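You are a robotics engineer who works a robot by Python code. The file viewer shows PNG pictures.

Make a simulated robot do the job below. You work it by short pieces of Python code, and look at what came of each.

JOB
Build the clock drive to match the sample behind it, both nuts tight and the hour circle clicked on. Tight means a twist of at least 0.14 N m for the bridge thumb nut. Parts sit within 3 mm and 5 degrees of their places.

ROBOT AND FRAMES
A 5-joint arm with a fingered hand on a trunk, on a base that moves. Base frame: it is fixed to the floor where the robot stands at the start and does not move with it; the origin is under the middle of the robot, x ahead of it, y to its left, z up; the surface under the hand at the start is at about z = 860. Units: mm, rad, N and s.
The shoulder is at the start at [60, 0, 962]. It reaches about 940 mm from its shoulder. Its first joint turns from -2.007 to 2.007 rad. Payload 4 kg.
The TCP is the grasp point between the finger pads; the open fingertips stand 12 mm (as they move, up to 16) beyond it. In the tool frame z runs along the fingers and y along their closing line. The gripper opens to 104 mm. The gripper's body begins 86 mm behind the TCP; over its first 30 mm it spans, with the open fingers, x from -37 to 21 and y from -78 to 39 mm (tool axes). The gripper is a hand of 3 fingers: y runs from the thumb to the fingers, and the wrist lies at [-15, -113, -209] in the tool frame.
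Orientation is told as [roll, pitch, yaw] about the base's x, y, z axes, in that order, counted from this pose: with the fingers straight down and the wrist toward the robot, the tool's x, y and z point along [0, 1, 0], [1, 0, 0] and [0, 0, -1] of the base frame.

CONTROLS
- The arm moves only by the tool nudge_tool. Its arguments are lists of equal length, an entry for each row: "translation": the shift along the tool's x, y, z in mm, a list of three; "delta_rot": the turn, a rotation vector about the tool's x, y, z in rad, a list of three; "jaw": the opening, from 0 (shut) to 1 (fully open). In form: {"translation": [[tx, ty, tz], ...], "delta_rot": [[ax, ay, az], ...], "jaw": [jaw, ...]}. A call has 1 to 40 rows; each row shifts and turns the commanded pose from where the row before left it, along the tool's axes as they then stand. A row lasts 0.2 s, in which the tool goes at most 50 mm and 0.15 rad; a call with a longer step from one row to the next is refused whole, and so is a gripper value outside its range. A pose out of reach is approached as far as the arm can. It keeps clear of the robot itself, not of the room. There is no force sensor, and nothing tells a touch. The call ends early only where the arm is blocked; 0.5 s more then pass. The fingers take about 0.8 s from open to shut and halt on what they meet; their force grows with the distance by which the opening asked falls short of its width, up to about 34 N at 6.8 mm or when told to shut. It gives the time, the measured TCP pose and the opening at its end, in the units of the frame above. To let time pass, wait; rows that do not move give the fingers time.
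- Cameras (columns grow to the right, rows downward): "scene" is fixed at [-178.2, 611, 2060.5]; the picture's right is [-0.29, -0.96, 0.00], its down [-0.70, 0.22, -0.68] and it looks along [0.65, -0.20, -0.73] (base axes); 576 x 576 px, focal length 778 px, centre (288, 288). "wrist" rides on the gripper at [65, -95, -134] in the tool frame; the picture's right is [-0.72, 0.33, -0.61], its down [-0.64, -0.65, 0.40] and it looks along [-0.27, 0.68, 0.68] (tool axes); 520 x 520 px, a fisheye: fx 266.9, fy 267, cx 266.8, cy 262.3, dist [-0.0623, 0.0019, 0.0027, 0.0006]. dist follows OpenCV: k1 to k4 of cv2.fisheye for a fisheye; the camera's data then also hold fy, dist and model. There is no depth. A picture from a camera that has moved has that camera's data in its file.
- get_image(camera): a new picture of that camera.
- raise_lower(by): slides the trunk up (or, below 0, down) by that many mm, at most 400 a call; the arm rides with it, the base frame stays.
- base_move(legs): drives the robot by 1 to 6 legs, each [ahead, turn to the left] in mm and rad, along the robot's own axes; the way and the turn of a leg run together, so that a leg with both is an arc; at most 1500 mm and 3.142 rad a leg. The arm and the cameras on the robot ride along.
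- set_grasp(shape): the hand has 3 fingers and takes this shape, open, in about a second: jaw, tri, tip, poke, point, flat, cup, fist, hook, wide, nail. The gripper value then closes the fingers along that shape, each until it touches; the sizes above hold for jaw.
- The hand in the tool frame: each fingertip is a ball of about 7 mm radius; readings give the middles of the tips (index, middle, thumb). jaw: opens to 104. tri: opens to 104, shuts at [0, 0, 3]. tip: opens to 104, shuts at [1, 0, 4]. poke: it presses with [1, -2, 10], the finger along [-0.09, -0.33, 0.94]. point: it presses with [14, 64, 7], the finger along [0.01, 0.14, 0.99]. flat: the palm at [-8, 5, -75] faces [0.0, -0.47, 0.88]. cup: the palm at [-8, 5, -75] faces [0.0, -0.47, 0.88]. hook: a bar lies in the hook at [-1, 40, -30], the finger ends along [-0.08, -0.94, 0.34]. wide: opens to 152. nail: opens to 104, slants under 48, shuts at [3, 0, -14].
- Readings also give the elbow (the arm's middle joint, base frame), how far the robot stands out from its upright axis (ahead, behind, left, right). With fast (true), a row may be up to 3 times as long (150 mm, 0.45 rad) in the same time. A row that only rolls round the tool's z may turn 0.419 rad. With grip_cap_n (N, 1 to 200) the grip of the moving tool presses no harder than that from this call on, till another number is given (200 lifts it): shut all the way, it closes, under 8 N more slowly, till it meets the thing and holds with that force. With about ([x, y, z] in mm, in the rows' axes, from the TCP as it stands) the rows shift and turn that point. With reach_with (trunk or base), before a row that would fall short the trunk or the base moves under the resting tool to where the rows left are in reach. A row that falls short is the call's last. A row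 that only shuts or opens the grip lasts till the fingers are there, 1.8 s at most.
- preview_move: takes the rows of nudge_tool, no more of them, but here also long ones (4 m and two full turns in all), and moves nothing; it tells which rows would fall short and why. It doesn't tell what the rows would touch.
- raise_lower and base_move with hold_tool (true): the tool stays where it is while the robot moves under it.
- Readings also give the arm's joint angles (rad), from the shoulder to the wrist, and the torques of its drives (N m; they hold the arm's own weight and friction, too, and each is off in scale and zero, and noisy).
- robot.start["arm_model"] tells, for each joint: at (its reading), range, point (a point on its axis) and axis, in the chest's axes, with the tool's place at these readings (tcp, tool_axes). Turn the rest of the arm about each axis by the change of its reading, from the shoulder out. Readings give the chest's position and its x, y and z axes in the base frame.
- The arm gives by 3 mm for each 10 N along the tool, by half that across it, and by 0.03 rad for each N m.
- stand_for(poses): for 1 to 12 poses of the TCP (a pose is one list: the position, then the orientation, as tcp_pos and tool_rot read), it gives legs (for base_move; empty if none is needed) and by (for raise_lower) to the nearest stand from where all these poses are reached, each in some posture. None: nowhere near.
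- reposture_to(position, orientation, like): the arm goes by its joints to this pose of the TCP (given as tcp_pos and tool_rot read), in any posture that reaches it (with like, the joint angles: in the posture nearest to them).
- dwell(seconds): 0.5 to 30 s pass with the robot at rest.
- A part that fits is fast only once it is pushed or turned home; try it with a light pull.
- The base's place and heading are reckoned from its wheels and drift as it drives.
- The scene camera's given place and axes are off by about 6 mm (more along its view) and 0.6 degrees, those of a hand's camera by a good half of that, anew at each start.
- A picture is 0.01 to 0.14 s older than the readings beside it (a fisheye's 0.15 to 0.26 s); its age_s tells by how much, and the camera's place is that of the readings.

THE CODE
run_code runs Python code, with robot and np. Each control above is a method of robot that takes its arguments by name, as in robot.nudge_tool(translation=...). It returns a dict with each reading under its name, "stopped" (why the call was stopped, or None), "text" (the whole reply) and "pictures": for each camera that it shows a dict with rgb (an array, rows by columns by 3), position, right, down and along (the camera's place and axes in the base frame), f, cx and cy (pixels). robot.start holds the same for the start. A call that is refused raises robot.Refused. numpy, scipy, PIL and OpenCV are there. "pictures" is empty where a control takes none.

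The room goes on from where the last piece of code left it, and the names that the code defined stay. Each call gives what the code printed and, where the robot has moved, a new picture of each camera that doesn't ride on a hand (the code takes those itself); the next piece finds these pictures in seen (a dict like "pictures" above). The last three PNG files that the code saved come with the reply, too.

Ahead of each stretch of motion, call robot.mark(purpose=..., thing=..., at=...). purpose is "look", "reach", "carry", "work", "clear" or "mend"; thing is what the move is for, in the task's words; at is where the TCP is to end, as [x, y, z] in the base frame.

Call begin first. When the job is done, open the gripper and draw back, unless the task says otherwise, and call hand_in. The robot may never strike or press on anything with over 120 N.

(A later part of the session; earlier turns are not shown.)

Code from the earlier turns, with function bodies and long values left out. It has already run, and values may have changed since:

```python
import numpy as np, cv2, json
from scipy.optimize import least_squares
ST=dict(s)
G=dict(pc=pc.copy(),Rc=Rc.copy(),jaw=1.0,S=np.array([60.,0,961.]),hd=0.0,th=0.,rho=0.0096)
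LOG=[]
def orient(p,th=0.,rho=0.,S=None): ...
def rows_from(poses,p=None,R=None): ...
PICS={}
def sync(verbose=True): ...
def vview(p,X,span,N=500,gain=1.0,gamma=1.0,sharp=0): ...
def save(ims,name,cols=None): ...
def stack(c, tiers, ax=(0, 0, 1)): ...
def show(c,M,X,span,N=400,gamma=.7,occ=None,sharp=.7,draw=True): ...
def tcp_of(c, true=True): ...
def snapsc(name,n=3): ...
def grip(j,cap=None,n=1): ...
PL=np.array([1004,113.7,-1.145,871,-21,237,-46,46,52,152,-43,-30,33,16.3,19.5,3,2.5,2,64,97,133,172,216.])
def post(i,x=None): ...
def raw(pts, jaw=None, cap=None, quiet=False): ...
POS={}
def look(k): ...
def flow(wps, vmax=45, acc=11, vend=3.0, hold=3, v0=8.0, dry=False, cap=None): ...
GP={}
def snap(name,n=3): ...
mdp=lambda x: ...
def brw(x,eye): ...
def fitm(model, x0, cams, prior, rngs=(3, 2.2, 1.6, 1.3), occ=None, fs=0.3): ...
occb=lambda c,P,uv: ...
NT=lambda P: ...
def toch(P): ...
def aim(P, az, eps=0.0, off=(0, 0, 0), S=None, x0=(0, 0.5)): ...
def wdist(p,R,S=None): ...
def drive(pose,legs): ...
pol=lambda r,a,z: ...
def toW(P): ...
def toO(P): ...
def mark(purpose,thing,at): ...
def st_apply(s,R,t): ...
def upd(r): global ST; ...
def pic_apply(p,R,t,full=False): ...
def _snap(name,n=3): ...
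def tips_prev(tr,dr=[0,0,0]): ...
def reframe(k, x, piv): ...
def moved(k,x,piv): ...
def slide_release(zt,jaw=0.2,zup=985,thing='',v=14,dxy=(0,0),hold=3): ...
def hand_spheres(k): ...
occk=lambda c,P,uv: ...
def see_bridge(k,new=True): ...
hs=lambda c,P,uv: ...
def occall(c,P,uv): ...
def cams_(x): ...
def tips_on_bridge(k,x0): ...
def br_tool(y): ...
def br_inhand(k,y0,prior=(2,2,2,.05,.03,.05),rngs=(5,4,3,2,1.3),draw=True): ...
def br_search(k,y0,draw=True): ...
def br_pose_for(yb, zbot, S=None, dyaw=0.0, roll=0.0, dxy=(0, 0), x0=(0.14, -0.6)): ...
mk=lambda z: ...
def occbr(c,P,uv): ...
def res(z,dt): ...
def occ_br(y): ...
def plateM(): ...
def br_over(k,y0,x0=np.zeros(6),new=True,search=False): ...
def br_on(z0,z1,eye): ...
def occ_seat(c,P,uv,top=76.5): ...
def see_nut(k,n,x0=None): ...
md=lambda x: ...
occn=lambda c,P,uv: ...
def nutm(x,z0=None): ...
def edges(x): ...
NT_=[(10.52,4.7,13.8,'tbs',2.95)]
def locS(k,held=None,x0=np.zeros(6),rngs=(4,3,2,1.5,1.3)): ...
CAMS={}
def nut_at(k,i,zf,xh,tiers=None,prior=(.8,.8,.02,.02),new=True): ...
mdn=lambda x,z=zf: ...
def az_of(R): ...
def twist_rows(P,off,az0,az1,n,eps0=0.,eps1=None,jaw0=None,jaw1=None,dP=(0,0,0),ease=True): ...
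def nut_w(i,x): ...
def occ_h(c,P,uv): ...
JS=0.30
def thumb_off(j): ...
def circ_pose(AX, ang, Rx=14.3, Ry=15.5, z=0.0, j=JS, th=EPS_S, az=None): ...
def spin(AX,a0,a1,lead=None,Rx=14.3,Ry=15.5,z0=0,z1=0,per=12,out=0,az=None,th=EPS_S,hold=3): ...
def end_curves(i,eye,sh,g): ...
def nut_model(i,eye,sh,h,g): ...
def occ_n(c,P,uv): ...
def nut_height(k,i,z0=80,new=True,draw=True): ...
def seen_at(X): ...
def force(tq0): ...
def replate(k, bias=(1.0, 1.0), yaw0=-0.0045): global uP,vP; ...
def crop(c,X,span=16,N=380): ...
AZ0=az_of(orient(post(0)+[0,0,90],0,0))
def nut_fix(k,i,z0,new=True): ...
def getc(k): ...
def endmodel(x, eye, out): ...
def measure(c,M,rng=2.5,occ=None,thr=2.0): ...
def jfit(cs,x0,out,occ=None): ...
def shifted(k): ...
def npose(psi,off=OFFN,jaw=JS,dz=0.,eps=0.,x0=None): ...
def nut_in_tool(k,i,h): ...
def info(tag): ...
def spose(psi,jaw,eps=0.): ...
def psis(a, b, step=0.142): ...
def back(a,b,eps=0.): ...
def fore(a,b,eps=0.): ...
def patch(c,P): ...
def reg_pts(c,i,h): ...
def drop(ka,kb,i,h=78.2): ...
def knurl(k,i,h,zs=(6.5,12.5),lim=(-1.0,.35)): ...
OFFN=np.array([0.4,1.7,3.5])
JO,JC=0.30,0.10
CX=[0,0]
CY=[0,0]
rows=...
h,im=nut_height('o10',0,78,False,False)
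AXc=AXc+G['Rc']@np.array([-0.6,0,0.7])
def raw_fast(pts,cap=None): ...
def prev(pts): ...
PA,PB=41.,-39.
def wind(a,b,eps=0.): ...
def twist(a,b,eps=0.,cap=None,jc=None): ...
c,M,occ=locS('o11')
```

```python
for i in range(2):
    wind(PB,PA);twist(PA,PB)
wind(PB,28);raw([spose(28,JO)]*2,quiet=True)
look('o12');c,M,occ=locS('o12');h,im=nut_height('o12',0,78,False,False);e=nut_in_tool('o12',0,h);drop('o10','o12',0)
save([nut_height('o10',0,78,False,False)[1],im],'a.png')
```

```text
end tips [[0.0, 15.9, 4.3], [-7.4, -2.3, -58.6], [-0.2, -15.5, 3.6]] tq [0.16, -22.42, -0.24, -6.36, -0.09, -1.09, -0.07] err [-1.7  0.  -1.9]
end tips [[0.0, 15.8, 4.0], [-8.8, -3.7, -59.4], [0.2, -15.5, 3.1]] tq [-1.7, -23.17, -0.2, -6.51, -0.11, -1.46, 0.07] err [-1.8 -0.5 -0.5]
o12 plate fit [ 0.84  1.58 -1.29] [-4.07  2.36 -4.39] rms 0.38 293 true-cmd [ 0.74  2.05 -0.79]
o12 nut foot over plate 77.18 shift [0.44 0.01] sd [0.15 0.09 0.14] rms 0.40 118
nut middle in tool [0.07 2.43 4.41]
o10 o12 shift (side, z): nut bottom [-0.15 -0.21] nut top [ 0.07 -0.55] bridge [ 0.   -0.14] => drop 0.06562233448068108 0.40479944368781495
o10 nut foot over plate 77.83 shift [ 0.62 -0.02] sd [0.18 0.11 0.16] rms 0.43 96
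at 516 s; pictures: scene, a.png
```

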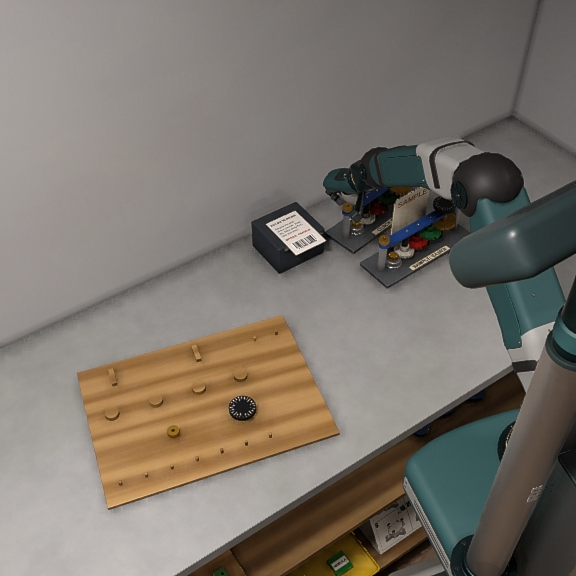

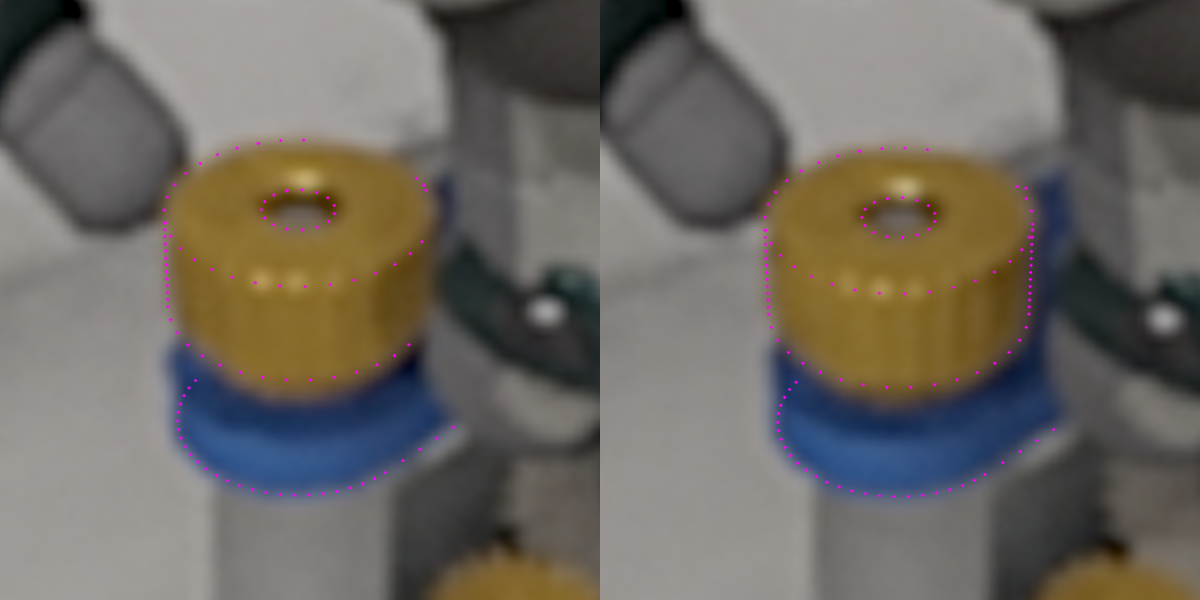

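```python
AXc[2]-=0.5
raw([spose(p,JO) for p in psis(28,PA)],quiet=True);twist(PA,PB)
wind(PB,PA);twist(PA,PB)
wind(PB,28);raw([spose(28,JO)]*2,quiet=True)
def drop2(ka,kb,i,h=77.2):
    ca,cb=CAMS[ka],CAMS[kb];N1,N2,B,e2=reg_pts(ca,i,h);e1=np.array([e2[1],-e2[0],0])
    a,z=[x.ravel() for x in np.meshgrid(np.linspace(-1.1,.5,24),np.linspace(h+11.3,h+16,12))];N3=post(i)+10.8*(np.outer(np.cos(a),e1)+np.outer(np.sin(a),e2))+np.outer(z,[0,0,1])
    a,z=[x.ravel() for x in np.meshgrid(np.linspace(-1.0,1.0,24),np.linspace(h-1.5,h+5,14))];N4=post(i)+7.5*(np.outer(np.cos(a),e1)+np.outer(np.sin(a),e2))+np.outer(z,[0,0,1])
    out=[]
    for P in (N2,N3,N4,B):
        A=patch(ca,P);A=A[:,0]/A.sum(1) if P is not N3 else (A.sum(1)-A.sum(1).mean())/1000
        def res(x):
            Q=patch(cb,P+e2*x[0]+[0,0,x[1]]);Q=Q[:,0]/Q.sum(1) if P is not N3 else (Q.sum(1)-Q.sum(1).mean())/1000;return np.r_[(Q-A)*100,x[0]*.5]
        best=min((least_squares(res,[0,z0],diff_step=None) for z0 in (-.8,-.3,.2)),key=lambda r:r.cost);out.append(best.x[1])
    out=np.array(out);print(ka,kb,'drop by top edge %.2f, front rim %.2f, collar %.2f'%tuple(out[3]-out[:3]))
look('o13');c,M,occ=locS('o13');h,im=nut_height('o13',0,77,False,False);e=nut_in_tool('o13',0,h)
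drop2('n17','n19',0,78.2);drop2('n19','o10',0,78);drop2('o10','o12',0,77.8);drop2('o12','o13',0)
save([nut_height('o12',0,77.2,False,False)[1],im],'a.png')
```

```text
end tips [[0.1, 15.5, 3.1], [-8.3, -2.6, -58.1], [-1.2, -14.8, 2.6]] tq [-0.76, -22.4, -0.35, -6.32, -0.12, -1.32, 0.06] err [-2.5 -0.7 -0.9]
end tips [[0.9, 17.7, 4.2], [-7.6, -2.2, -58.4], [0.3, -16.3, 3.5]] tq [0.26, -22.75, -0.15, -6.24, -0.1, -1.09, -0.05] err [-1.2  1.   0.2]
o13 plate fit [ 1.12  0.66 -1.54] [-6.95  1.58 -5.57] rms 0.40 303 true-cmd [ 0.79  0.87 -1.81]
o13 nut foot over plate 76.56 shift [0.35 0.15] sd [0.16 0.14 0.16] rms 0.44 100
nut middle in tool [0.9  3.01 3.13]
n17 n19 drop by top edge 0.50, front rim 0.09, collar 0.45
n19 o10 drop by top edge 0.14, front rim 0.10, collar 0.10
o10 o12 drop by top edge 0.47, front rim 0.50, collar 0.28
o12 o13 drop by top edge 0.00, front rim 0.00, collar 0.41
o12 nut foot over plate 77.16 shift [0.44 0.01] sd [0.15 0.08 0.14] rms 0.39 117
at 532 s; pictures: scene, a.png
```

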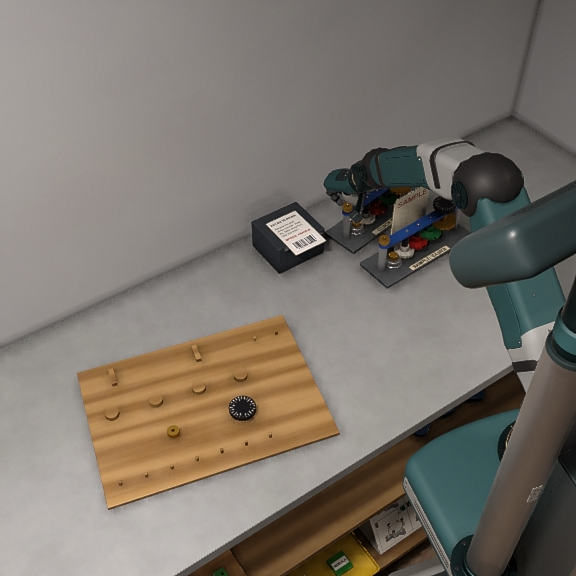

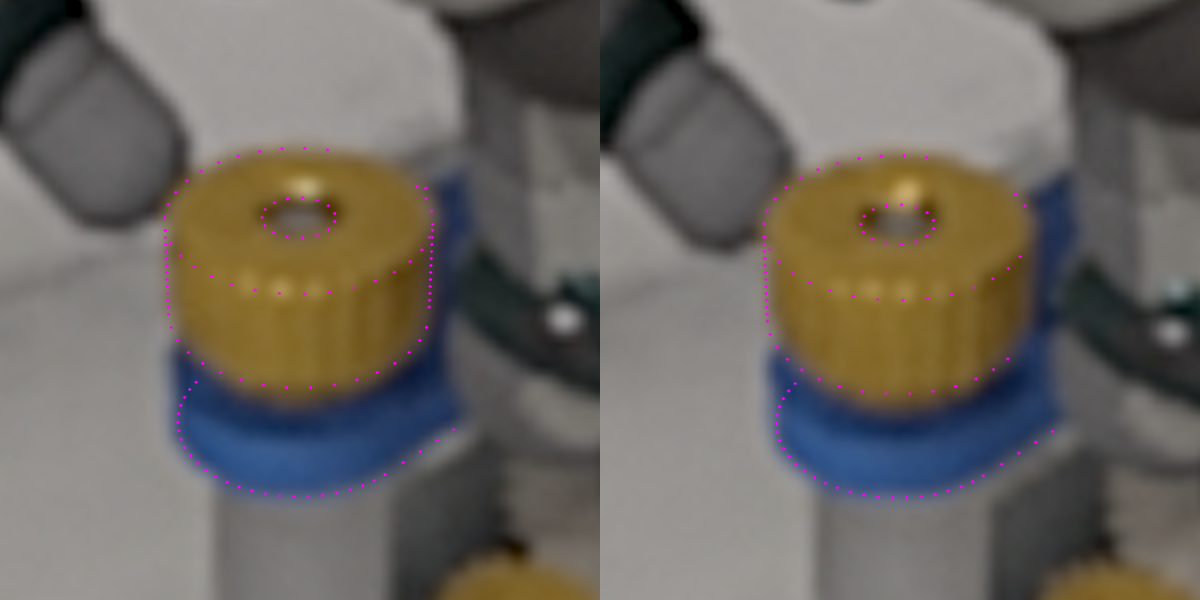

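```python
raw([spose(p,JO) for p in psis(28,PA)],quiet=True);twist(PA,PB)
wind(PB,PA);twist(PA,PB)
wind(PB,28);raw([spose(28,JO)]*2,quiet=True)
look('o14');c,M,occ=locS('o14');h,im=nut_height('o14',0,76.5,False,False);e=nut_in_tool('o14',0,h)
drop2('o13','o14',0,76.5)
save([nut_height('o13',0,76.6,False,False)[1],im],'a.png')
```

```text
end tips [[0.0, 16.6, 3.6], [-8.5, -3.8, -58.2], [0.6, -14.9, 2.7]] tq [0.45, -23.06, -0.2, -6.02, -0.09, -1.18, -0.01] err [-2.8  0.7 -1. ]
end tips [[-0.1, 15.4, 3.9], [-8.4, -1.8, -58.8], [0.6, -15.2, 1.1]] tq [0.13, -23.44, -0.37, -6.49, -0.11, -1.2, -0.02] err [-1.   1.1 -0.2]
o14 plate fit [ 1.59  1.33 -1.16] [-8.31  0.35 -2.39] rms 0.43 309 true-cmd [ 0.66  1.73 -1.04]
o14 nut foot over plate 76.14 shift [0.86 0.09] sd [0.16 0.11 0.15] rms 0.41 108
nut middle in tool [0.28 3.08 4.6 ]
o13 o14 drop by top edge 0.52, front rim 0.52, collar 0.07
o13 nut foot over plate 76.57 shift [0.35 0.16] sd [0.16 0.14 0.16] rms 0.43 100
at 548 s; pictures: scene, a.png
```

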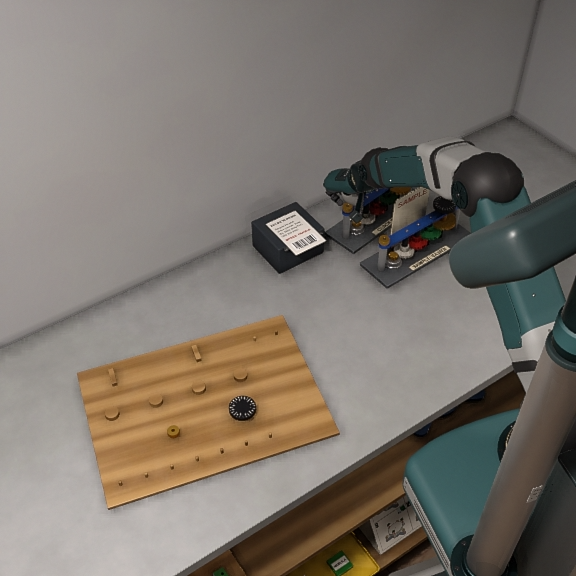

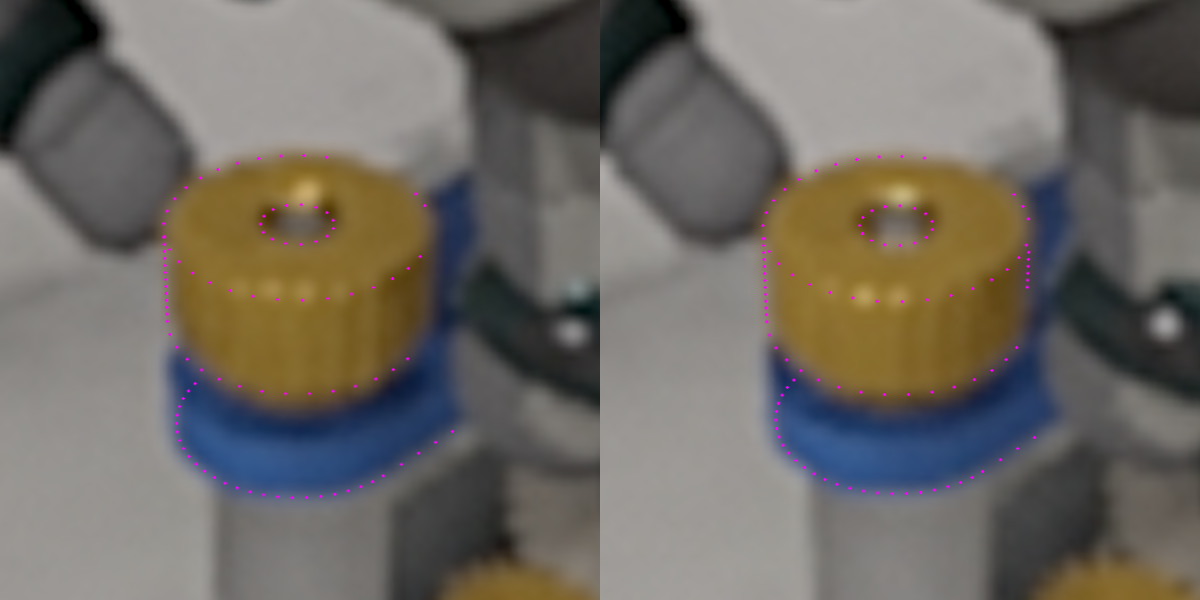

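```python
AXc[2]-=0.7
raw([spose(p,JO) for p in psis(28,PA)],quiet=True);twist(PA,PB)
wind(PB,PA);twist(PA,PB)
wind(PB,28);raw([spose(28,JO)]*2,quiet=True)
look('o15');c,M,occ=locS('o15');h,im=nut_height('o15',0,76,False,False);e=nut_in_tool('o15',0,h)
drop2('o14','o15',0,76.1)
save([nut_height('o14',0,76.1,False,False)[1],im],'a.png')
```

```text
end tips [[-0.5, 16.2, 3.9], [-7.7, -3.2, -57.4], [0.0, -14.8, 2.2]] tq [0.5, -22.14, -0.5, -5.11, -0.08, -0.62, -0.09] err [-2.4  1.6 -1.8]
end tips [[0.5, 15.0, 4.1], [-9.1, -1.1, -59.2], [-0.6, -15.9, 2.7]] tq [-0.17, -20.95, -0.29, -3.86, -0.1, -0.34, -0.09] err [-2.5 -0.8 -1.4]
o15 plate fit [ 1.23  1.28 -0.33] [-5.07  1.48 -0.12] rms 0.41 302 true-cmd [ 0.27  2.28 -1.87]
o15 nut foot over plate 76.08 shift [0.45 0.12] sd [0.15 0.09 0.16] rms 0.41 92
nut middle in tool [-0.7   2.83  3.44]
o14 o15 drop by top edge 0.05, front rim -0.02, collar 0.02
o14 nut foot over plate 76.15 shift [0.84 0.11] sd [0.15 0.12 0.15] rms 0.41 108
at 563 s; pictures: scene, a.png
```

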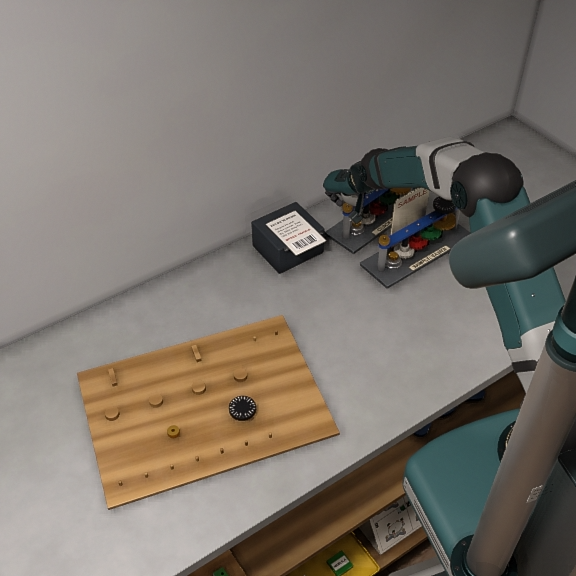

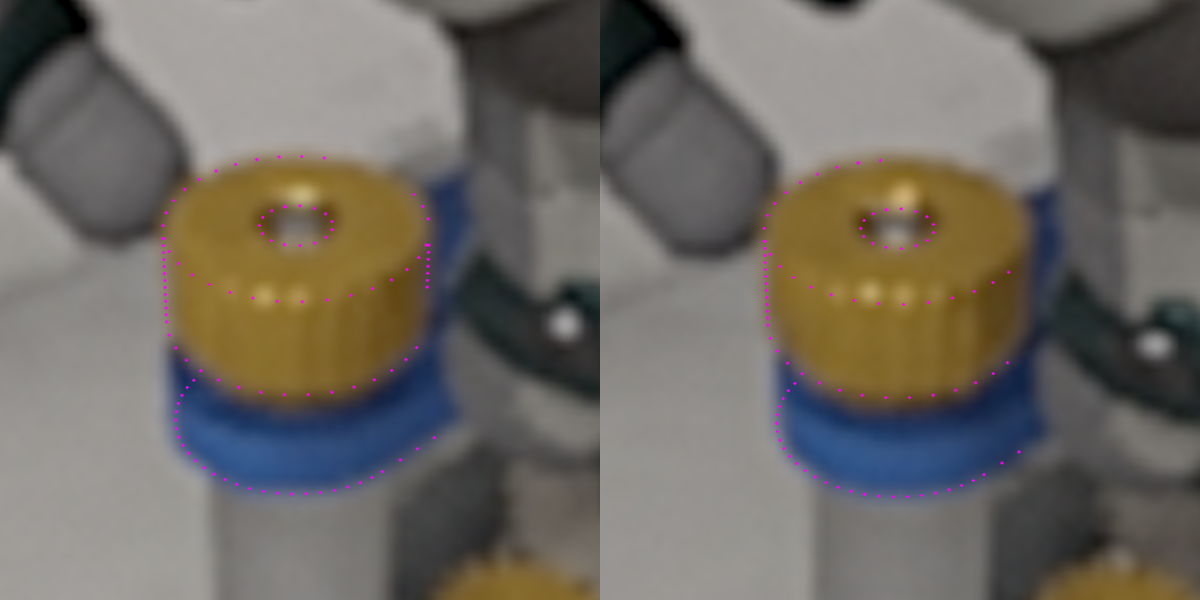

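```python
def avg_look(k,n=8):
    snap(k,n);return locS(k)
ims=[];ims2=[]
for k,h in (('n19',78.05),('o10',77.83),('o12',77.17),('o13',76.57),('o14',76.14),('o15',76.08)):
    c=CAMS[k];x,sd,rms,n=fitm(lambda x,eye:stack(post(0)+[x[0],x[1],h],[(10.8,4.7,13.8,'tbs',None)]),[0,0],[c],[1.5,1.5],occ=occ_n,rngs=(3,2,1.5,1.3))
    o=post(0)+[x[0],x[1],h+13.8];ims.append(crop(c,o,13,320))
    v=vview(c,o,13,130,gamma=1);im=v['rgb'].astype(float);b=im[...,2]/im.sum(2);w=np.clip(b-np.median(b)-.05,0,None);Y,X=np.mgrid[:130,:130];d=c['position']-o;ce=np.linalg.norm(d[:2])/np.linalg.norm(d)
    print(k,'stud (grey) centroid above the nut top: %.2f mm'%(-((w*Y).sum()/w.sum()-64.5)/10/ce),'area',round(w.sum()/100,2))
    ims2.append(crop(c,post(0)+[0,0,72],40,320))
save(ims+ims2,'a.png',6)
```

```text
n19 stud (grey) centroid above the nut top: 5.68 mm area 2.17
o10 stud (grey) centroid above the nut top: 5.73 mm area 2.93
o12 stud (grey) centroid above the nut top: 5.28 mm area 2.67
o13 stud (grey) centroid above the nut top: 5.45 mm area 2.86
o14 stud (grey) centroid above the nut top: 4.84 mm area 3.22
o15 stud (grey) centroid above the nut top: 4.77 mm area 3.01
at 563 s; pictures: a.png
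```

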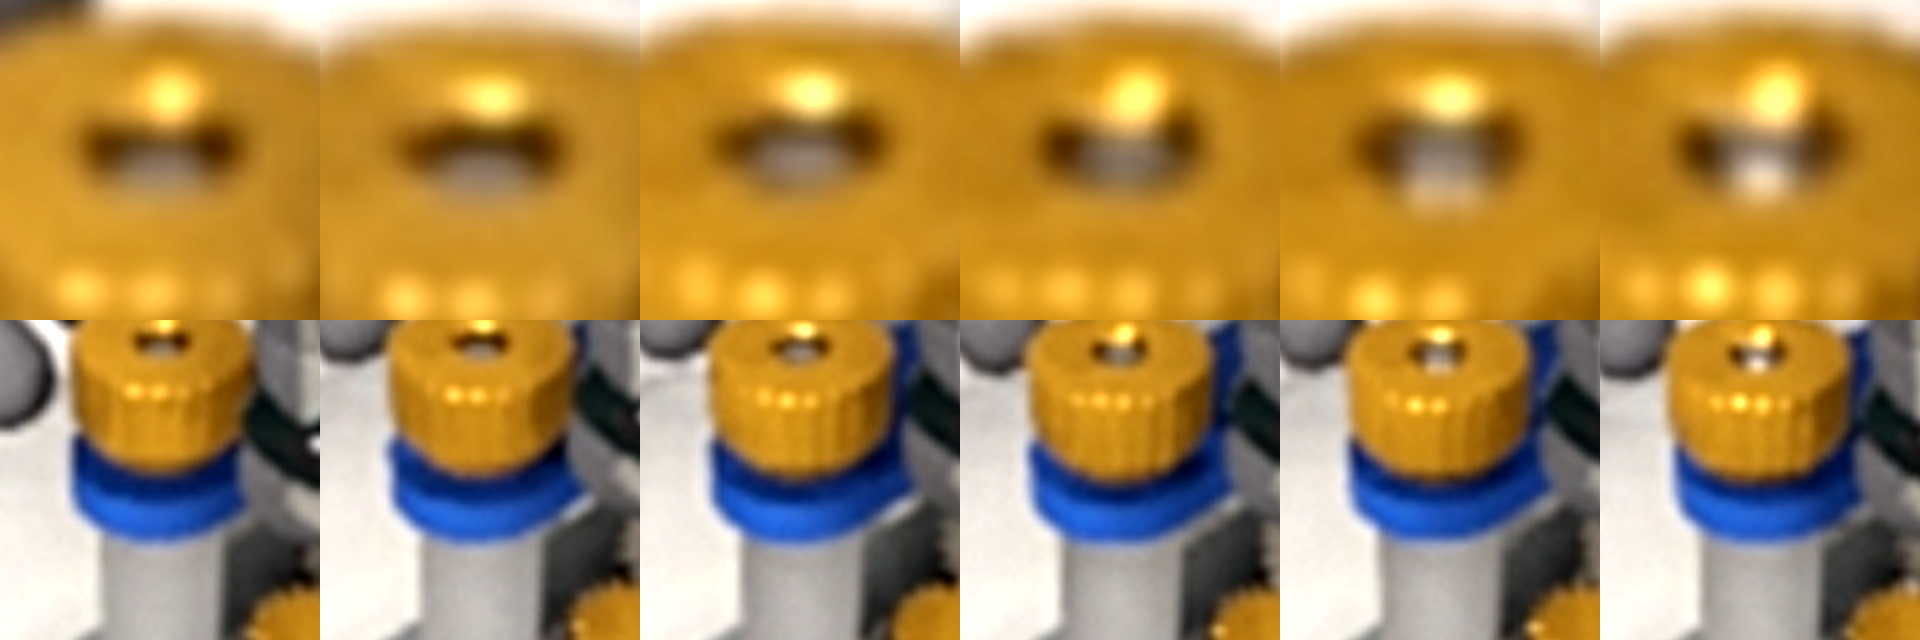

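```python
r=robot.get_image(camera='wrist');print([k for k in r.keys()]);print(r['text'][:600])
r=robot.preview_move(translation=[[0.,0,0]],delta_rot=[[0.,0,0]],jaw=[JO]);print([k for k in r.keys()])
L_=[l for l in LOG if 'joint torques' in l];t7=np.array([l['joint torques'] for l in L_[20:120]]);print(t7[:,[2,4,6]].mean(0),t7[:,[2,4,6]].std(0))
```

```text
['stopped', 'text', 'taken', 'pictures']
taken
['stopped', 'text', 'every row is in reach', 'fingertips at the last pose, as now bent (base frame)', 'pictures']
[-0.28 -0.1  -0.05] [0.11 0.02 0.03]
at 563 s; pictures: scene
```

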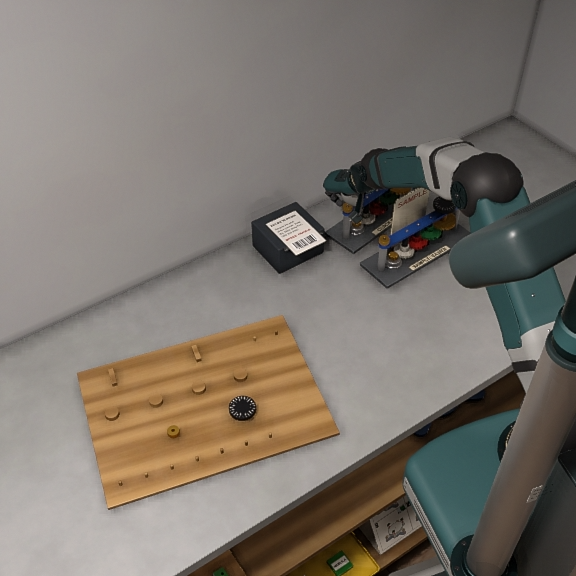

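```python
import inspect
for L_ in LOG[-30:]:
    print(round(L_['time_s'],1),L_['shape'],L_['gripper_width'],np.round(L_['tcp_pos'],1),L_['joint torques'])
print(ST['text'])
print(AXc,AZ0,OFFN,CX,CY,JO,JC,JS,PL,POS, GP.keys())
from PIL import Image
r=robot.get_image(camera='wrist');im=r['pictures']['wrist']['rgb'];Image.fromarray(im).resize((1040,1040),Image.LANCZOS).save('w.png')
r=robot.get_image(camera='scene');im=r['pictures']['scene']['rgb'];Image.fromarray(im).resize((1152,1152),Image.LANCZOS).save('s.png')
```

```text
489.1 jaw 28.0 [991.6 120.4 963.7] [0.83, -23.63, -0.4, -6.71, -0.09, -0.83, -0.04]
490.3 jaw 72.3 [989.6 120.9 983.1] [0.66, -23.19, -0.31, -6.7, -0.08, -0.87, -0.01]
491.2 tip 93.6 [989.5 121.  982.7] [0.74, -23.61, -0.04, -6.58, -0.09, -0.82, -0.03]
493.3 tip 30.0 [992.5 116.6 964.9] [0.72, -23.48, -0.3, -6.24, -0.11, -0.88, -0.03]
494.5 tip 31.5 [991.8 115.5 963.2] [0.51, -22.24, -0.28, -5.86, -0.1, -1.03, -0.02]
498.5 tip 16.4 [990.3 113.8 963.1] [-0.53, -23.02, -0.28, -6.74, -0.12, -1.14, -0.05]
501.5 tip 31.7 [990.6 114.7 964.5] [0.63, -22.25, -0.31, -5.79, -0.13, -1.04, -0.06]
505.6 tip 16.5 [990.6 113.9 962.4] [0.16, -22.42, -0.24, -6.36, -0.09, -1.09, -0.07]
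508.6 tip 29.7 [989.6 114.8 963.1] [0.17, -23.21, -0.37, -5.7, -0.1, -1.07, -0.06]
512.9 tip 15.4 [990.5 113.4 963.8] [-1.7, -23.17, -0.2, -6.51, -0.11, -1.46, 0.07]
515.6 tip 33.3 [992.  116.1 963.8] [1.06, -23.04, -0.26, -6.46, -0.11, -0.79, -0.04]
516.0 tip 33.3 [991.8 116.  963.8] [0.71, -23.47, -0.41, -6.47, -0.09, -0.82, 0.02]
517.2 tip 33.3 [990.4 115.3 964.2] [0.54, -23.2, -0.3, -5.79, -0.08, -1.03, 0.02]
521.4 tip 18.2 [989.8 113.2 962.9] [-0.76, -22.4, -0.35, -6.32, -0.12, -1.32, 0.06]
524.3 tip 32.3 [991.2 115.6 963.2] [1.08, -22.33, -0.19, -6.05, -0.1, -0.93, 0.03]
528.6 tip 17.8 [991.1 114.9 964. ] [0.26, -22.75, -0.15, -6.24, -0.1, -1.09, -0.05]
531.3 tip 31.3 [990.5 114.  962. ] [1.17, -23.99, -0.25, -6.46, -0.12, -0.88, -0.03]
531.8 tip 31.3 [990.6 113.9 962.2] [0.84, -23.5, -0.18, -6.5, -0.1, -0.85, -0.01]
533.1 tip 31.3 [990.4 115.5 962.7] [0.65, -22.73, -0.46, -5.85, -0.09, -1.06, -0.07]
537.3 tip 19.3 [989.5 114.6 962.8] [0.45, -23.06, -0.2, -6.02, -0.09, -1.18, -0.01]
540.1 tip 32.4 [990.  115.2 963.7] [0.64, -22.72, -0.33, -5.83, -0.1, -1.0, -0.02]
544.4 tip 19.1 [991.3 115.  963.6] [0.13, -23.44, -0.37, -6.49, -0.11, -1.2, -0.02]
547.1 tip 32.5 [990.8 115.4 963.2] [1.0, -23.78, -0.3, -6.16, -0.12, -0.76, -0.05]
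547.5 tip 32.5 [990.6 115.3 963.2] [0.77, -23.09, -0.4, -6.39, -0.09, -0.82, -0.03]
548.8 tip 32.5 [989.8 115.4 961.6] [0.76, -22.88, -0.26, -6.12, -0.14, -0.89, 0.0]
553.1 tip 20.0 [989.8 115.5 961.3] [0.5, -22.14, -0.5, -5.11, -0.08, -0.62, -0.09]
555.9 tip 30.8 [989.6 115.6 961.2] [0.62, -22.46, -0.37, -6.23, -0.13, -0.89, 0.0]
559.9 tip 16.4 [989.7 113.1 961.7] [-0.17, -20.95, -0.29, -3.86, -0.1, -0.34, -0.09]
562.7 tip 34.4 [991.2 115.2 960.8] [0.25, -23.36, -0.13, -6.35, -0.1, -0.78, 0.02]
563.2 tip 34.4 [990.8 115.3 960.5] [0.98, -23.48, -0.41, -6.45, -0.11, -0.84, 0.02]
time_s: 563.2
tcp_pos: [997.4, 103.2, 960.5]
tool_rot: [-0.382, 0.001, 0.546]
gripper_width: 34.4
shape: tip
fingertips: [[-1.0, 22.4, 3.3], [-9.2, -4.1, -46.5], [0.1, -23.2, 3.6]]
joint angles: [-0.04, 0.789, 0.0, 1.438, 0.0, 0.178, -0.588]
joint torques: [0.98, -23.48, -0.41, -6.45, -0.11, -0.84, 0.02]
elbow: [564.3, 73.7, 1347.3]
joints allow a turn about the tool's z of: [0.0, 0.0]
trunk travel left (down, up): [-649.0, 341.0]
robot x, y, heading: [236.4, 48.7, 0.048]
stands out: [802.0, 286.0, 326.0, 326.0]
chest position: [238.1, 46.7, 1135.3]
chest axes: [[0.9989, 0.0461, 0.0], [-0.0461, 0.9989, -0.0001], [0.0, 0.0001, 1.0]]
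[994.96 114.8  960.49] 0.0653902259517025 [0.4 1.7 3.5] [0, 0] [0, 0] 0.3 0.1 0.3 [996.23 116.69  -1.1  873.81 -20.61 235.86 -46.03  44.18  52.51 163.05 -43.48 -30.64  33.69  16.03  19.34   2.86   2.71   2.88  63.9   97.07 132.93 171.58
 215.91] {'s1': array([618.32, 646.72]), 's5': array([540.38, 553.88]), 's2': array([615.4, 350.8]), 's7': array([559.  , 693.05]), 's3': array([548.08, 418.87]), 's6': array([532.88, 687.73]), 's4': array([542.88, 508.39]), 'p1': array([768.87, 387.48]), 'p2': array([771.3, 342.7]), 'white': array([686.66, 518.15]), 'red': array([676.81, 681.11]), 'green': array([691.08, 436.62]), 'gold': array([678.17, 601.87]), 'dial': array([612.41, 452.92]), 'nut1': array([602.97, 582.2 ]), 'nut2': array([547.24, 351.71])} dict_keys(['white', 'red', 'green', 'gold', 'dial', 'nut1', 'nut2'])
at 563 s; pictures: w.png, s.png
```

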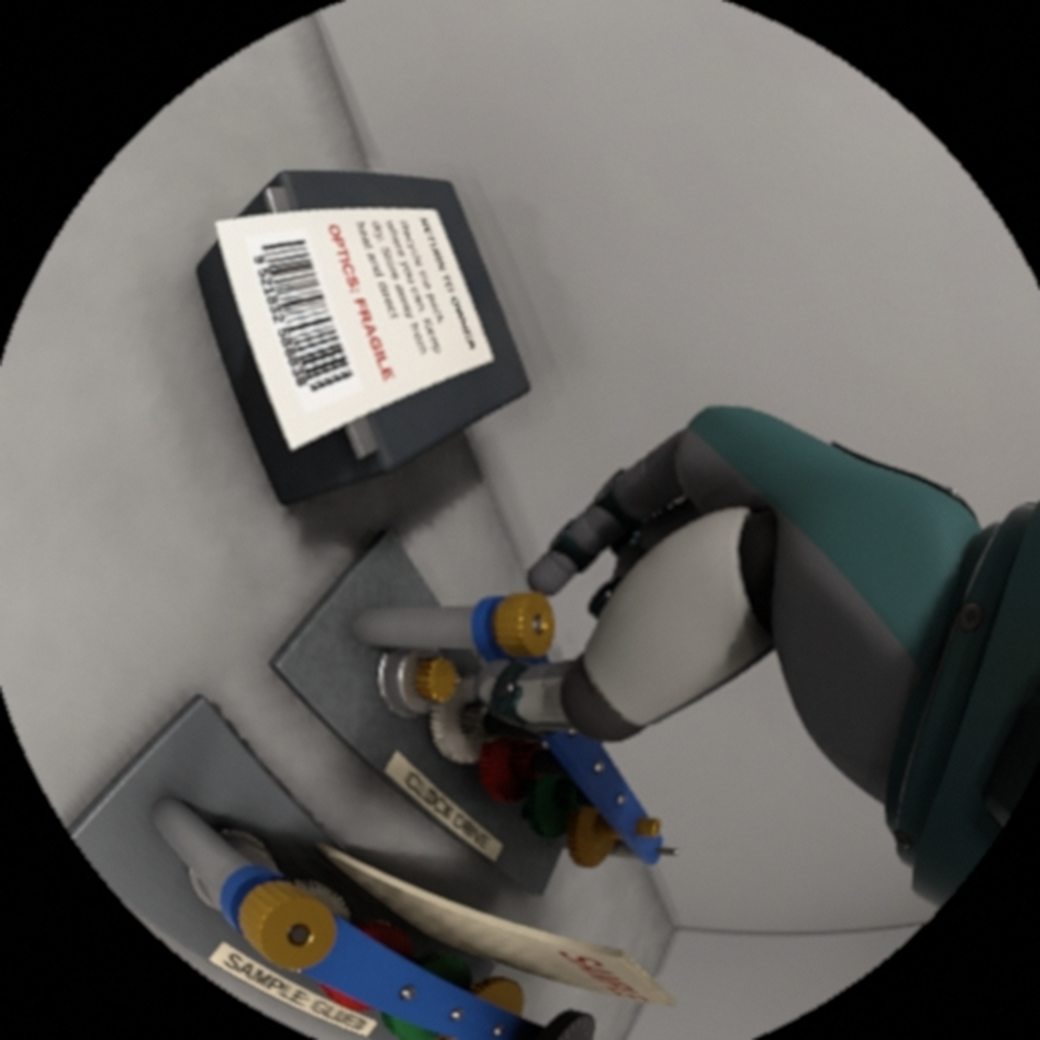

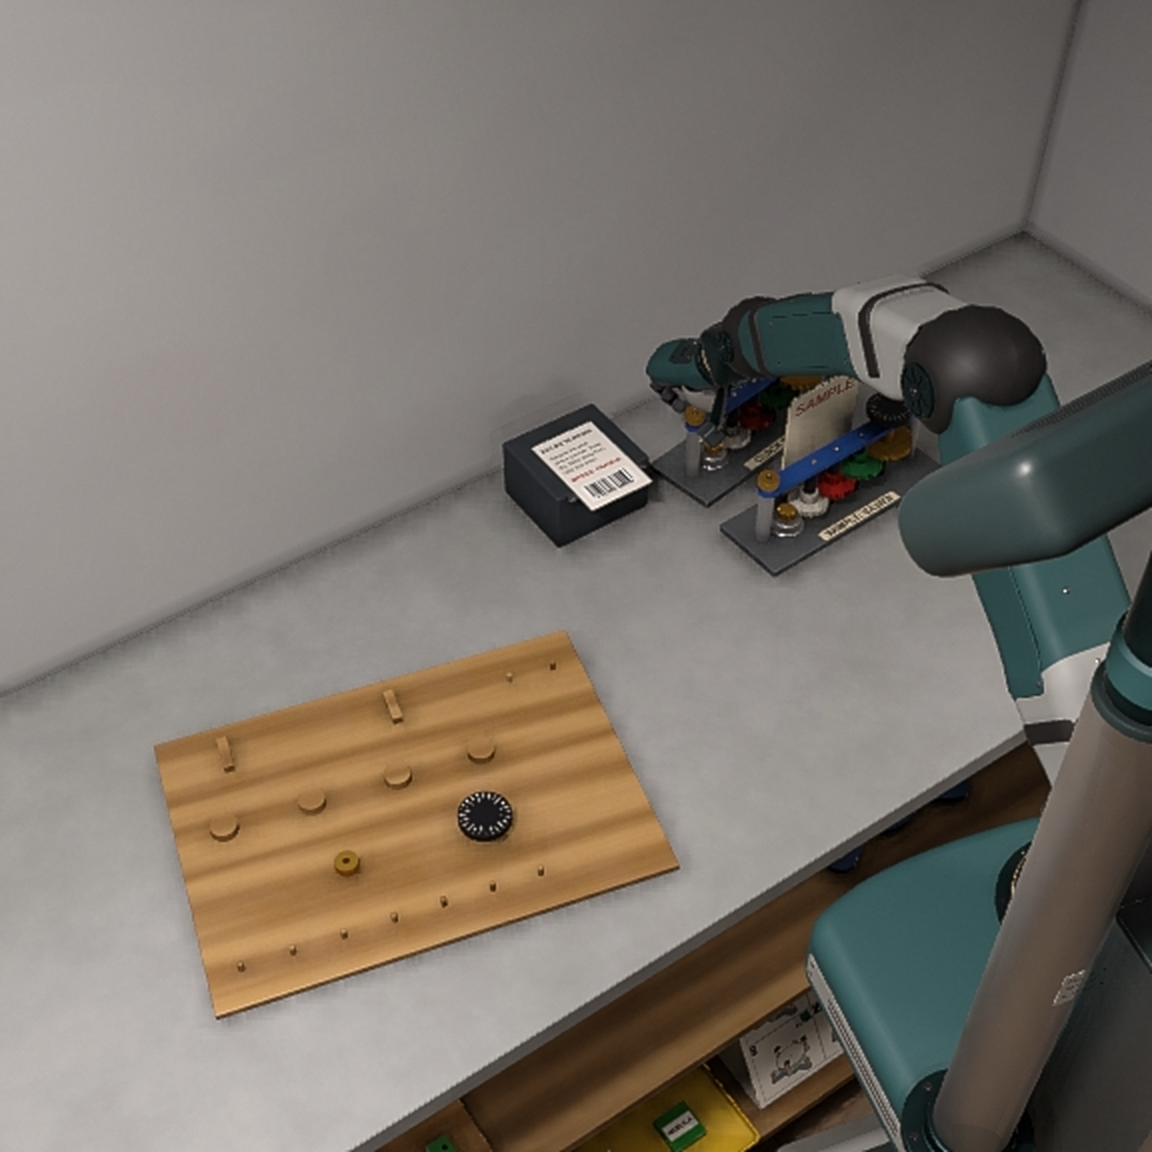

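```python
OFFN=np.array([-3.0,1.8,3.5]);JO,JC=.30,.05;CX=[0.,0.];CY=[0.,0.]
AXc=np.array([AXc[0],AXc[1],PL[3]+86.6])
tg=npose(20,OFFN,JO);print(tg,G['pc'])
mark('reach','bridge thumb nut',tg[:3])
p0=G['pc'].copy()
flow([[p0[0],p0[1],p0[2]+8,G['th'],G['rho'],.34],[tg[0],tg[1],tg[2]+21,tg[3],tg[4],.6]],vmax=20,vend=5,hold=0)
r=upd(robot.set_grasp(shape='jaw'));G['jaw']=1.;print(r['fingertips'])
flow([[tg[0],tg[1],tg[2]+12,tg[3],tg[4],.42],tg],vmax=8,v0=3,acc=3,vend=2,hold=3)
info('open')
h,im=nut_height('t0',0,76.1);e=nut_in_tool('t0',0,h)
Image.fromarray(PICS['t0']['rgb']).resize((1040,1040),Image.LANCZOS).save('w.png')
```

```text
[np.float64(991.7812653768557), np.float64(117.548533107943), np.float64(963.0354698269207), np.float64(0.04245600428626919), np.float64(-0.4119788892678427), 0.3] [993.02 114.7  963.88]
t 564.9 tcp [988.73, 118.18, 981.9] err [-3.1  0.6 -2.1] rot err [ 1.  0. -1.] w 59.9 chest z 1135.3 tq [1.0, -24.23, -0.08, -6.19, -0.11, -0.94, -0.09]
[[5.7, 56.9, 3.7], [-11.3, 54.7, 4.1], [0.1, -59.1, 1.2]]
t 568.1 tcp [989.94, 116.39, 959.8] err [-1.8 -1.2 -3.2] rot err [ 1.  0. -1.] w 31.5 chest z 1135.3 tq [0.69, -23.88, -0.04, -6.37, -0.12, -0.83, -0.04]
open tips [[6.3, 22.9, 3.9], [-11.1, 22.6, 3.4], [0.2, -24.5, 2.9]] tq [0.69, -23.88, -0.04, -6.37, -0.12, -0.83, -0.04] err [-1.8 -1.2 -3.2]
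t0 plate fit [ 1.58  1.24 -1.02] [-7.31  0.58  0.18] rms 0.40 272 true-cmd [ 0.78  1.42 -2.34]
t0 nut foot over plate 76.12 shift [ 0.36 -0.06] sd [0.14 0.1  0.17] rms 0.44 90
nut middle in tool [-3.24  2.76  2.44]
at 568 s; pictures: scene, a.png, w.png
```

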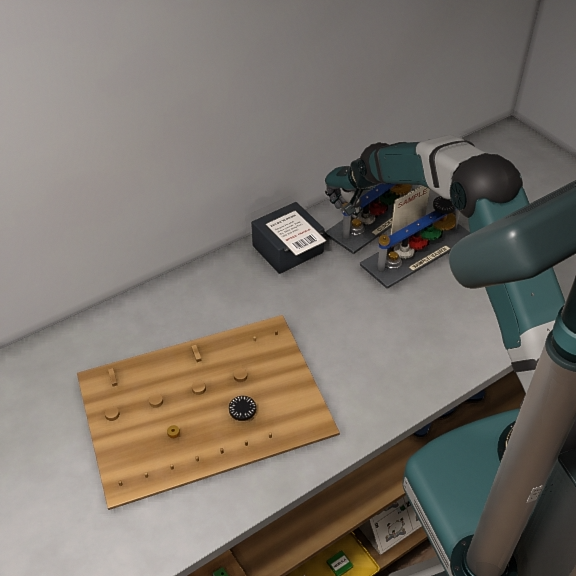

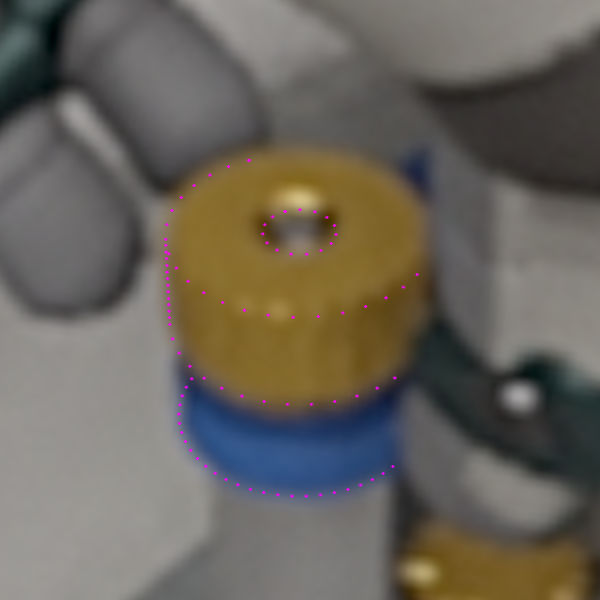

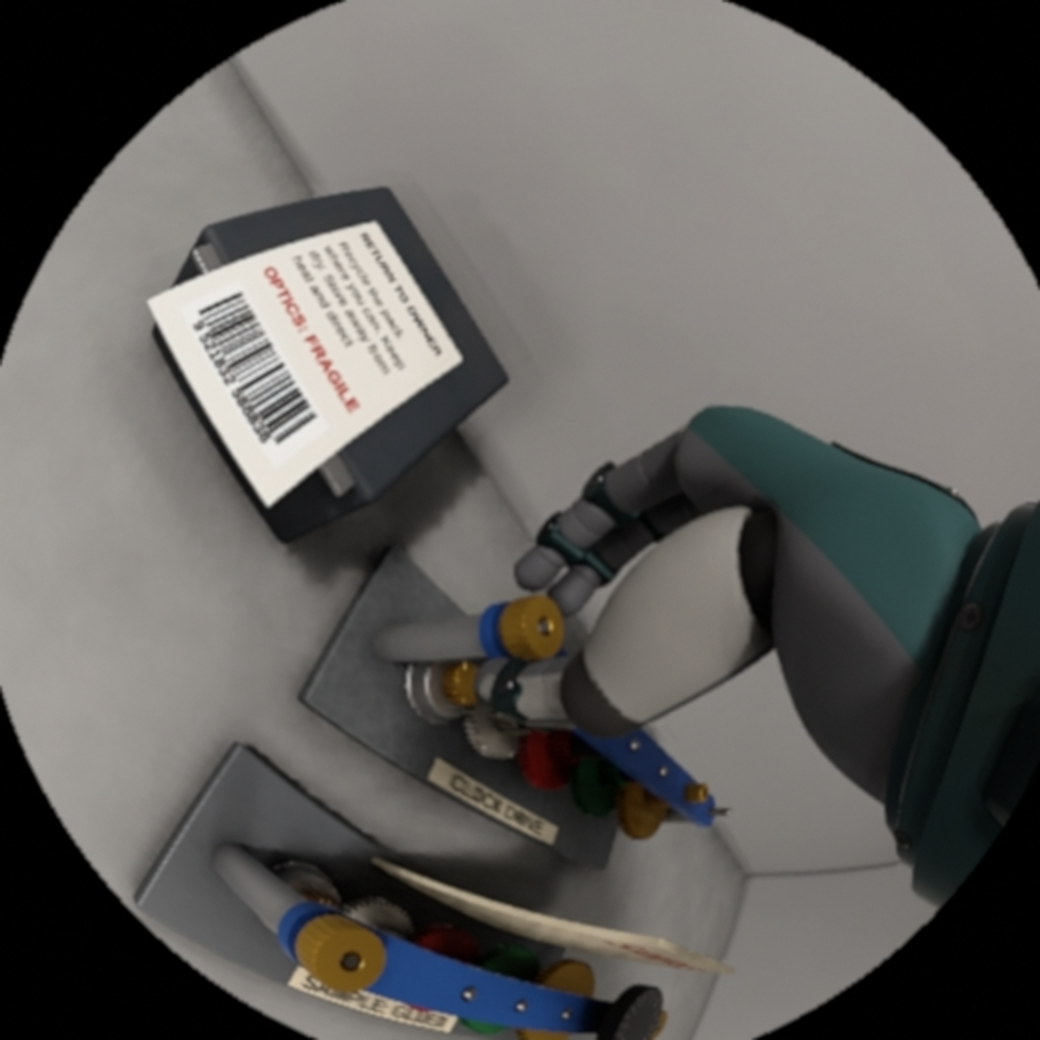

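```python
AXc=AXc+np.r_[0.8*np.array([np.cos(AZ0+.35),np.sin(AZ0+.35)]),0.3]
tg=npose(4,OFFN,JC)
mark('work','bridge thumb nut',tg[:3])
raw([spose(20,.2)],quiet=True,cap=26)
grip(JC,cap=26);info('gripped')
raw([spose(p,JC) for p in (18,14,10,6,4,4,4,4)],quiet=True);info('twisted')
look('t1');c,M,occ=locS('t1');h,im=nut_height('t1',0,76.1,new=False,draw=False);nut_in_tool('t1',0,h)
def platepose(k):
    # plate yaw and P0 as seen, in the commanded frame of that picture
    c=CAMS[k];tp,tR=tcp_of(c);p=PICS[k]
    return np.degrees(az_of(p['Rc'])-az_of(tR))
print(platepose('t0'),platepose('t1'))
save([cv2.resize(crop(CAMS[k],post(0)+[0,0,86],40),(600,600)) for k in('t0','t1')],'a.png')
Image.fromarray(PICS['t1']['rgb']).resize((1040,1040),Image.LANCZOS).save('w.png')
```

```text
grip t 569.7 w 16.5 [[7.5, 12.7, 2.7], [-10.8, 15.0, 3.3], [0.9, -13.7, 2.8]]
gripped tips [[7.5, 12.7, 2.7], [-10.8, 15.0, 3.3], [0.9, -13.7, 2.8]] tq [1.27, -23.52, -0.31, -7.56, -0.1, -1.41, -0.1] err [-2.6  0.2 -2.2]
twisted tips [[5.5, 7.0, 3.2], [-11.3, 9.0, 3.5], [10.0, 0.2, -0.7]] tq [4.34, -22.67, -0.23, -4.17, -0.13, 0.44, -0.28] err [-2.   2.5 -2.5]
t1 plate fit [-9.97 -2.51 -5.28] [ 15.88  23.44 -49.93] rms 0.52 173 true-cmd [-4.36  1.52 -2.08]
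t1 nut foot over plate 74.06 shift [-0.44  1.74] sd [0.34 0.49 0.65] rms 0.57 41
nut middle in tool [-3.57  6.38  5.43]
0.41127134701293977 -0.8000982478202434
at 572 s; pictures: scene, a.png, w.png
```

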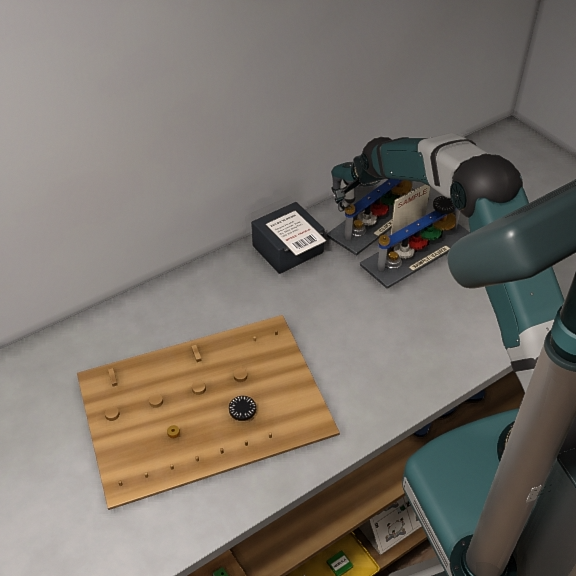

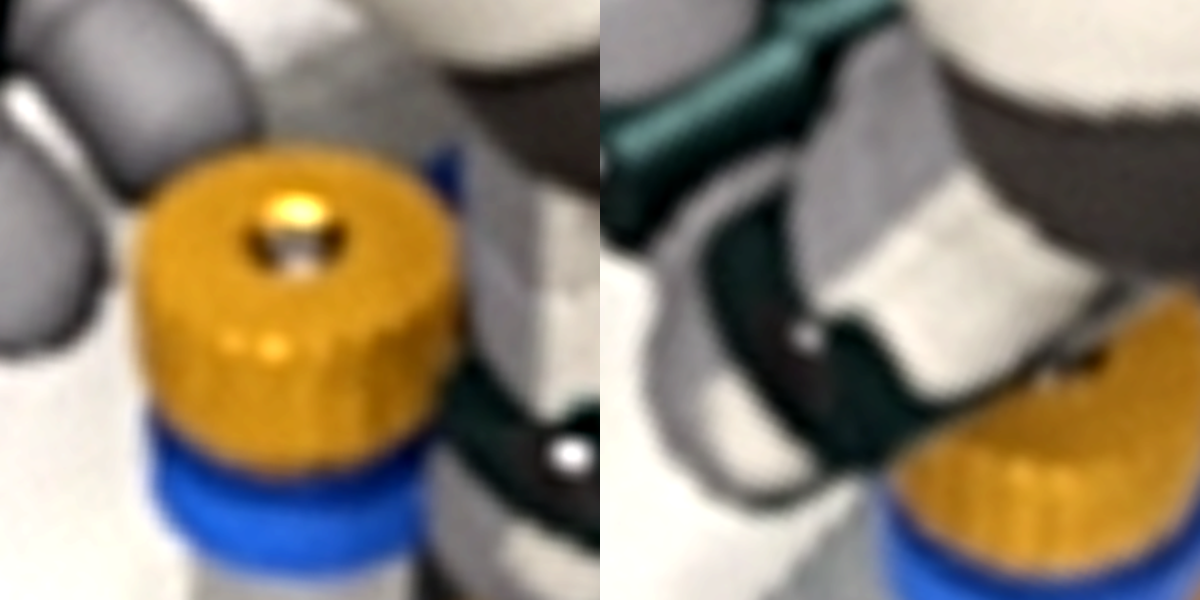

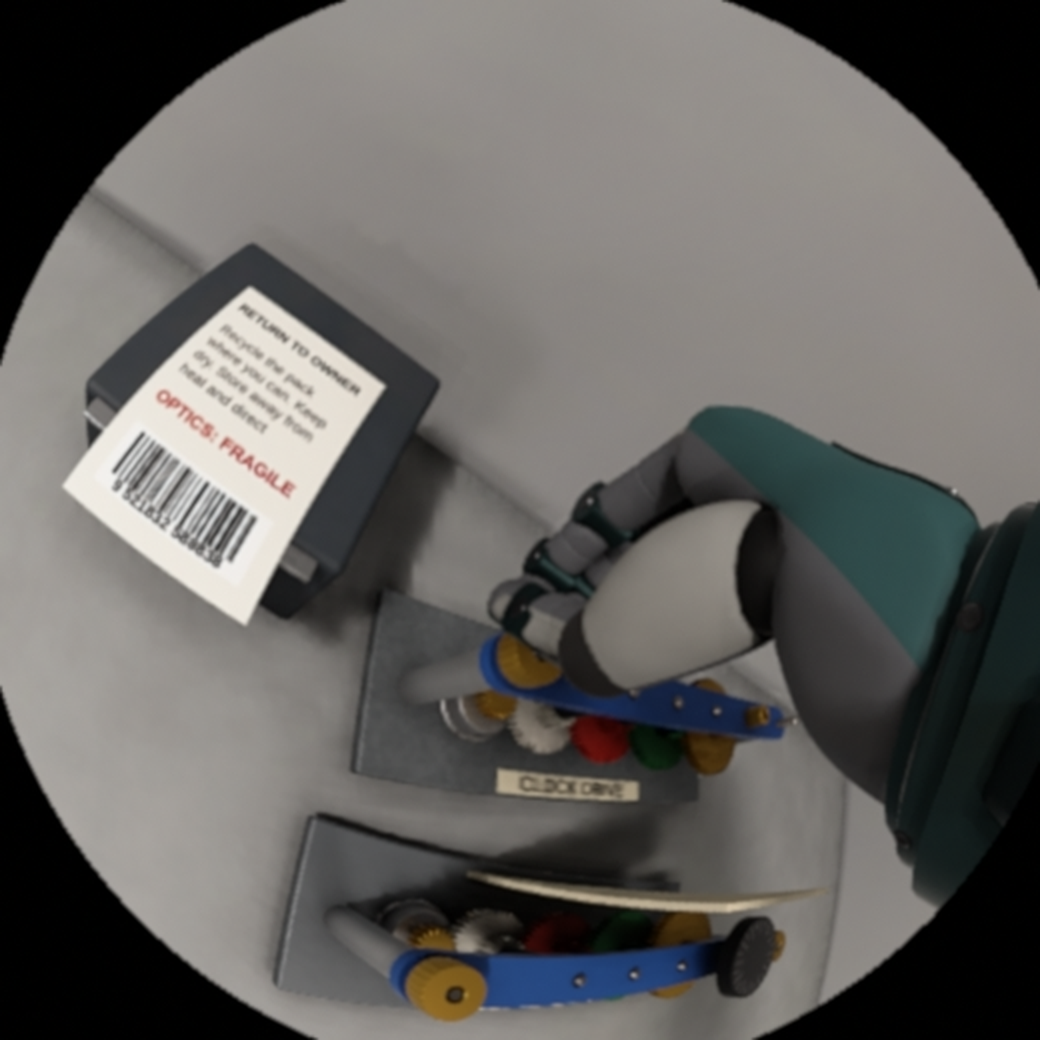

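```python
print(force(np.array([.75,-23.7,-.2,-6.45,-.1,-.85,-.03])))
look('t1b')
Image.fromarray(PICS['t1b']['rgb'][260:440,140:440]).resize((1500,900),Image.LANCZOS).save('w.png')
c=snapsc('s_t1');
Image.fromarray(PICS['s_t1']['rgb'][160:300,300:480]).resize((1260,980),Image.LANCZOS).save('s.png')
```

```text
[ 6.2  5.1 -0. ]
at 572 s; pictures: w.png, s.png
```

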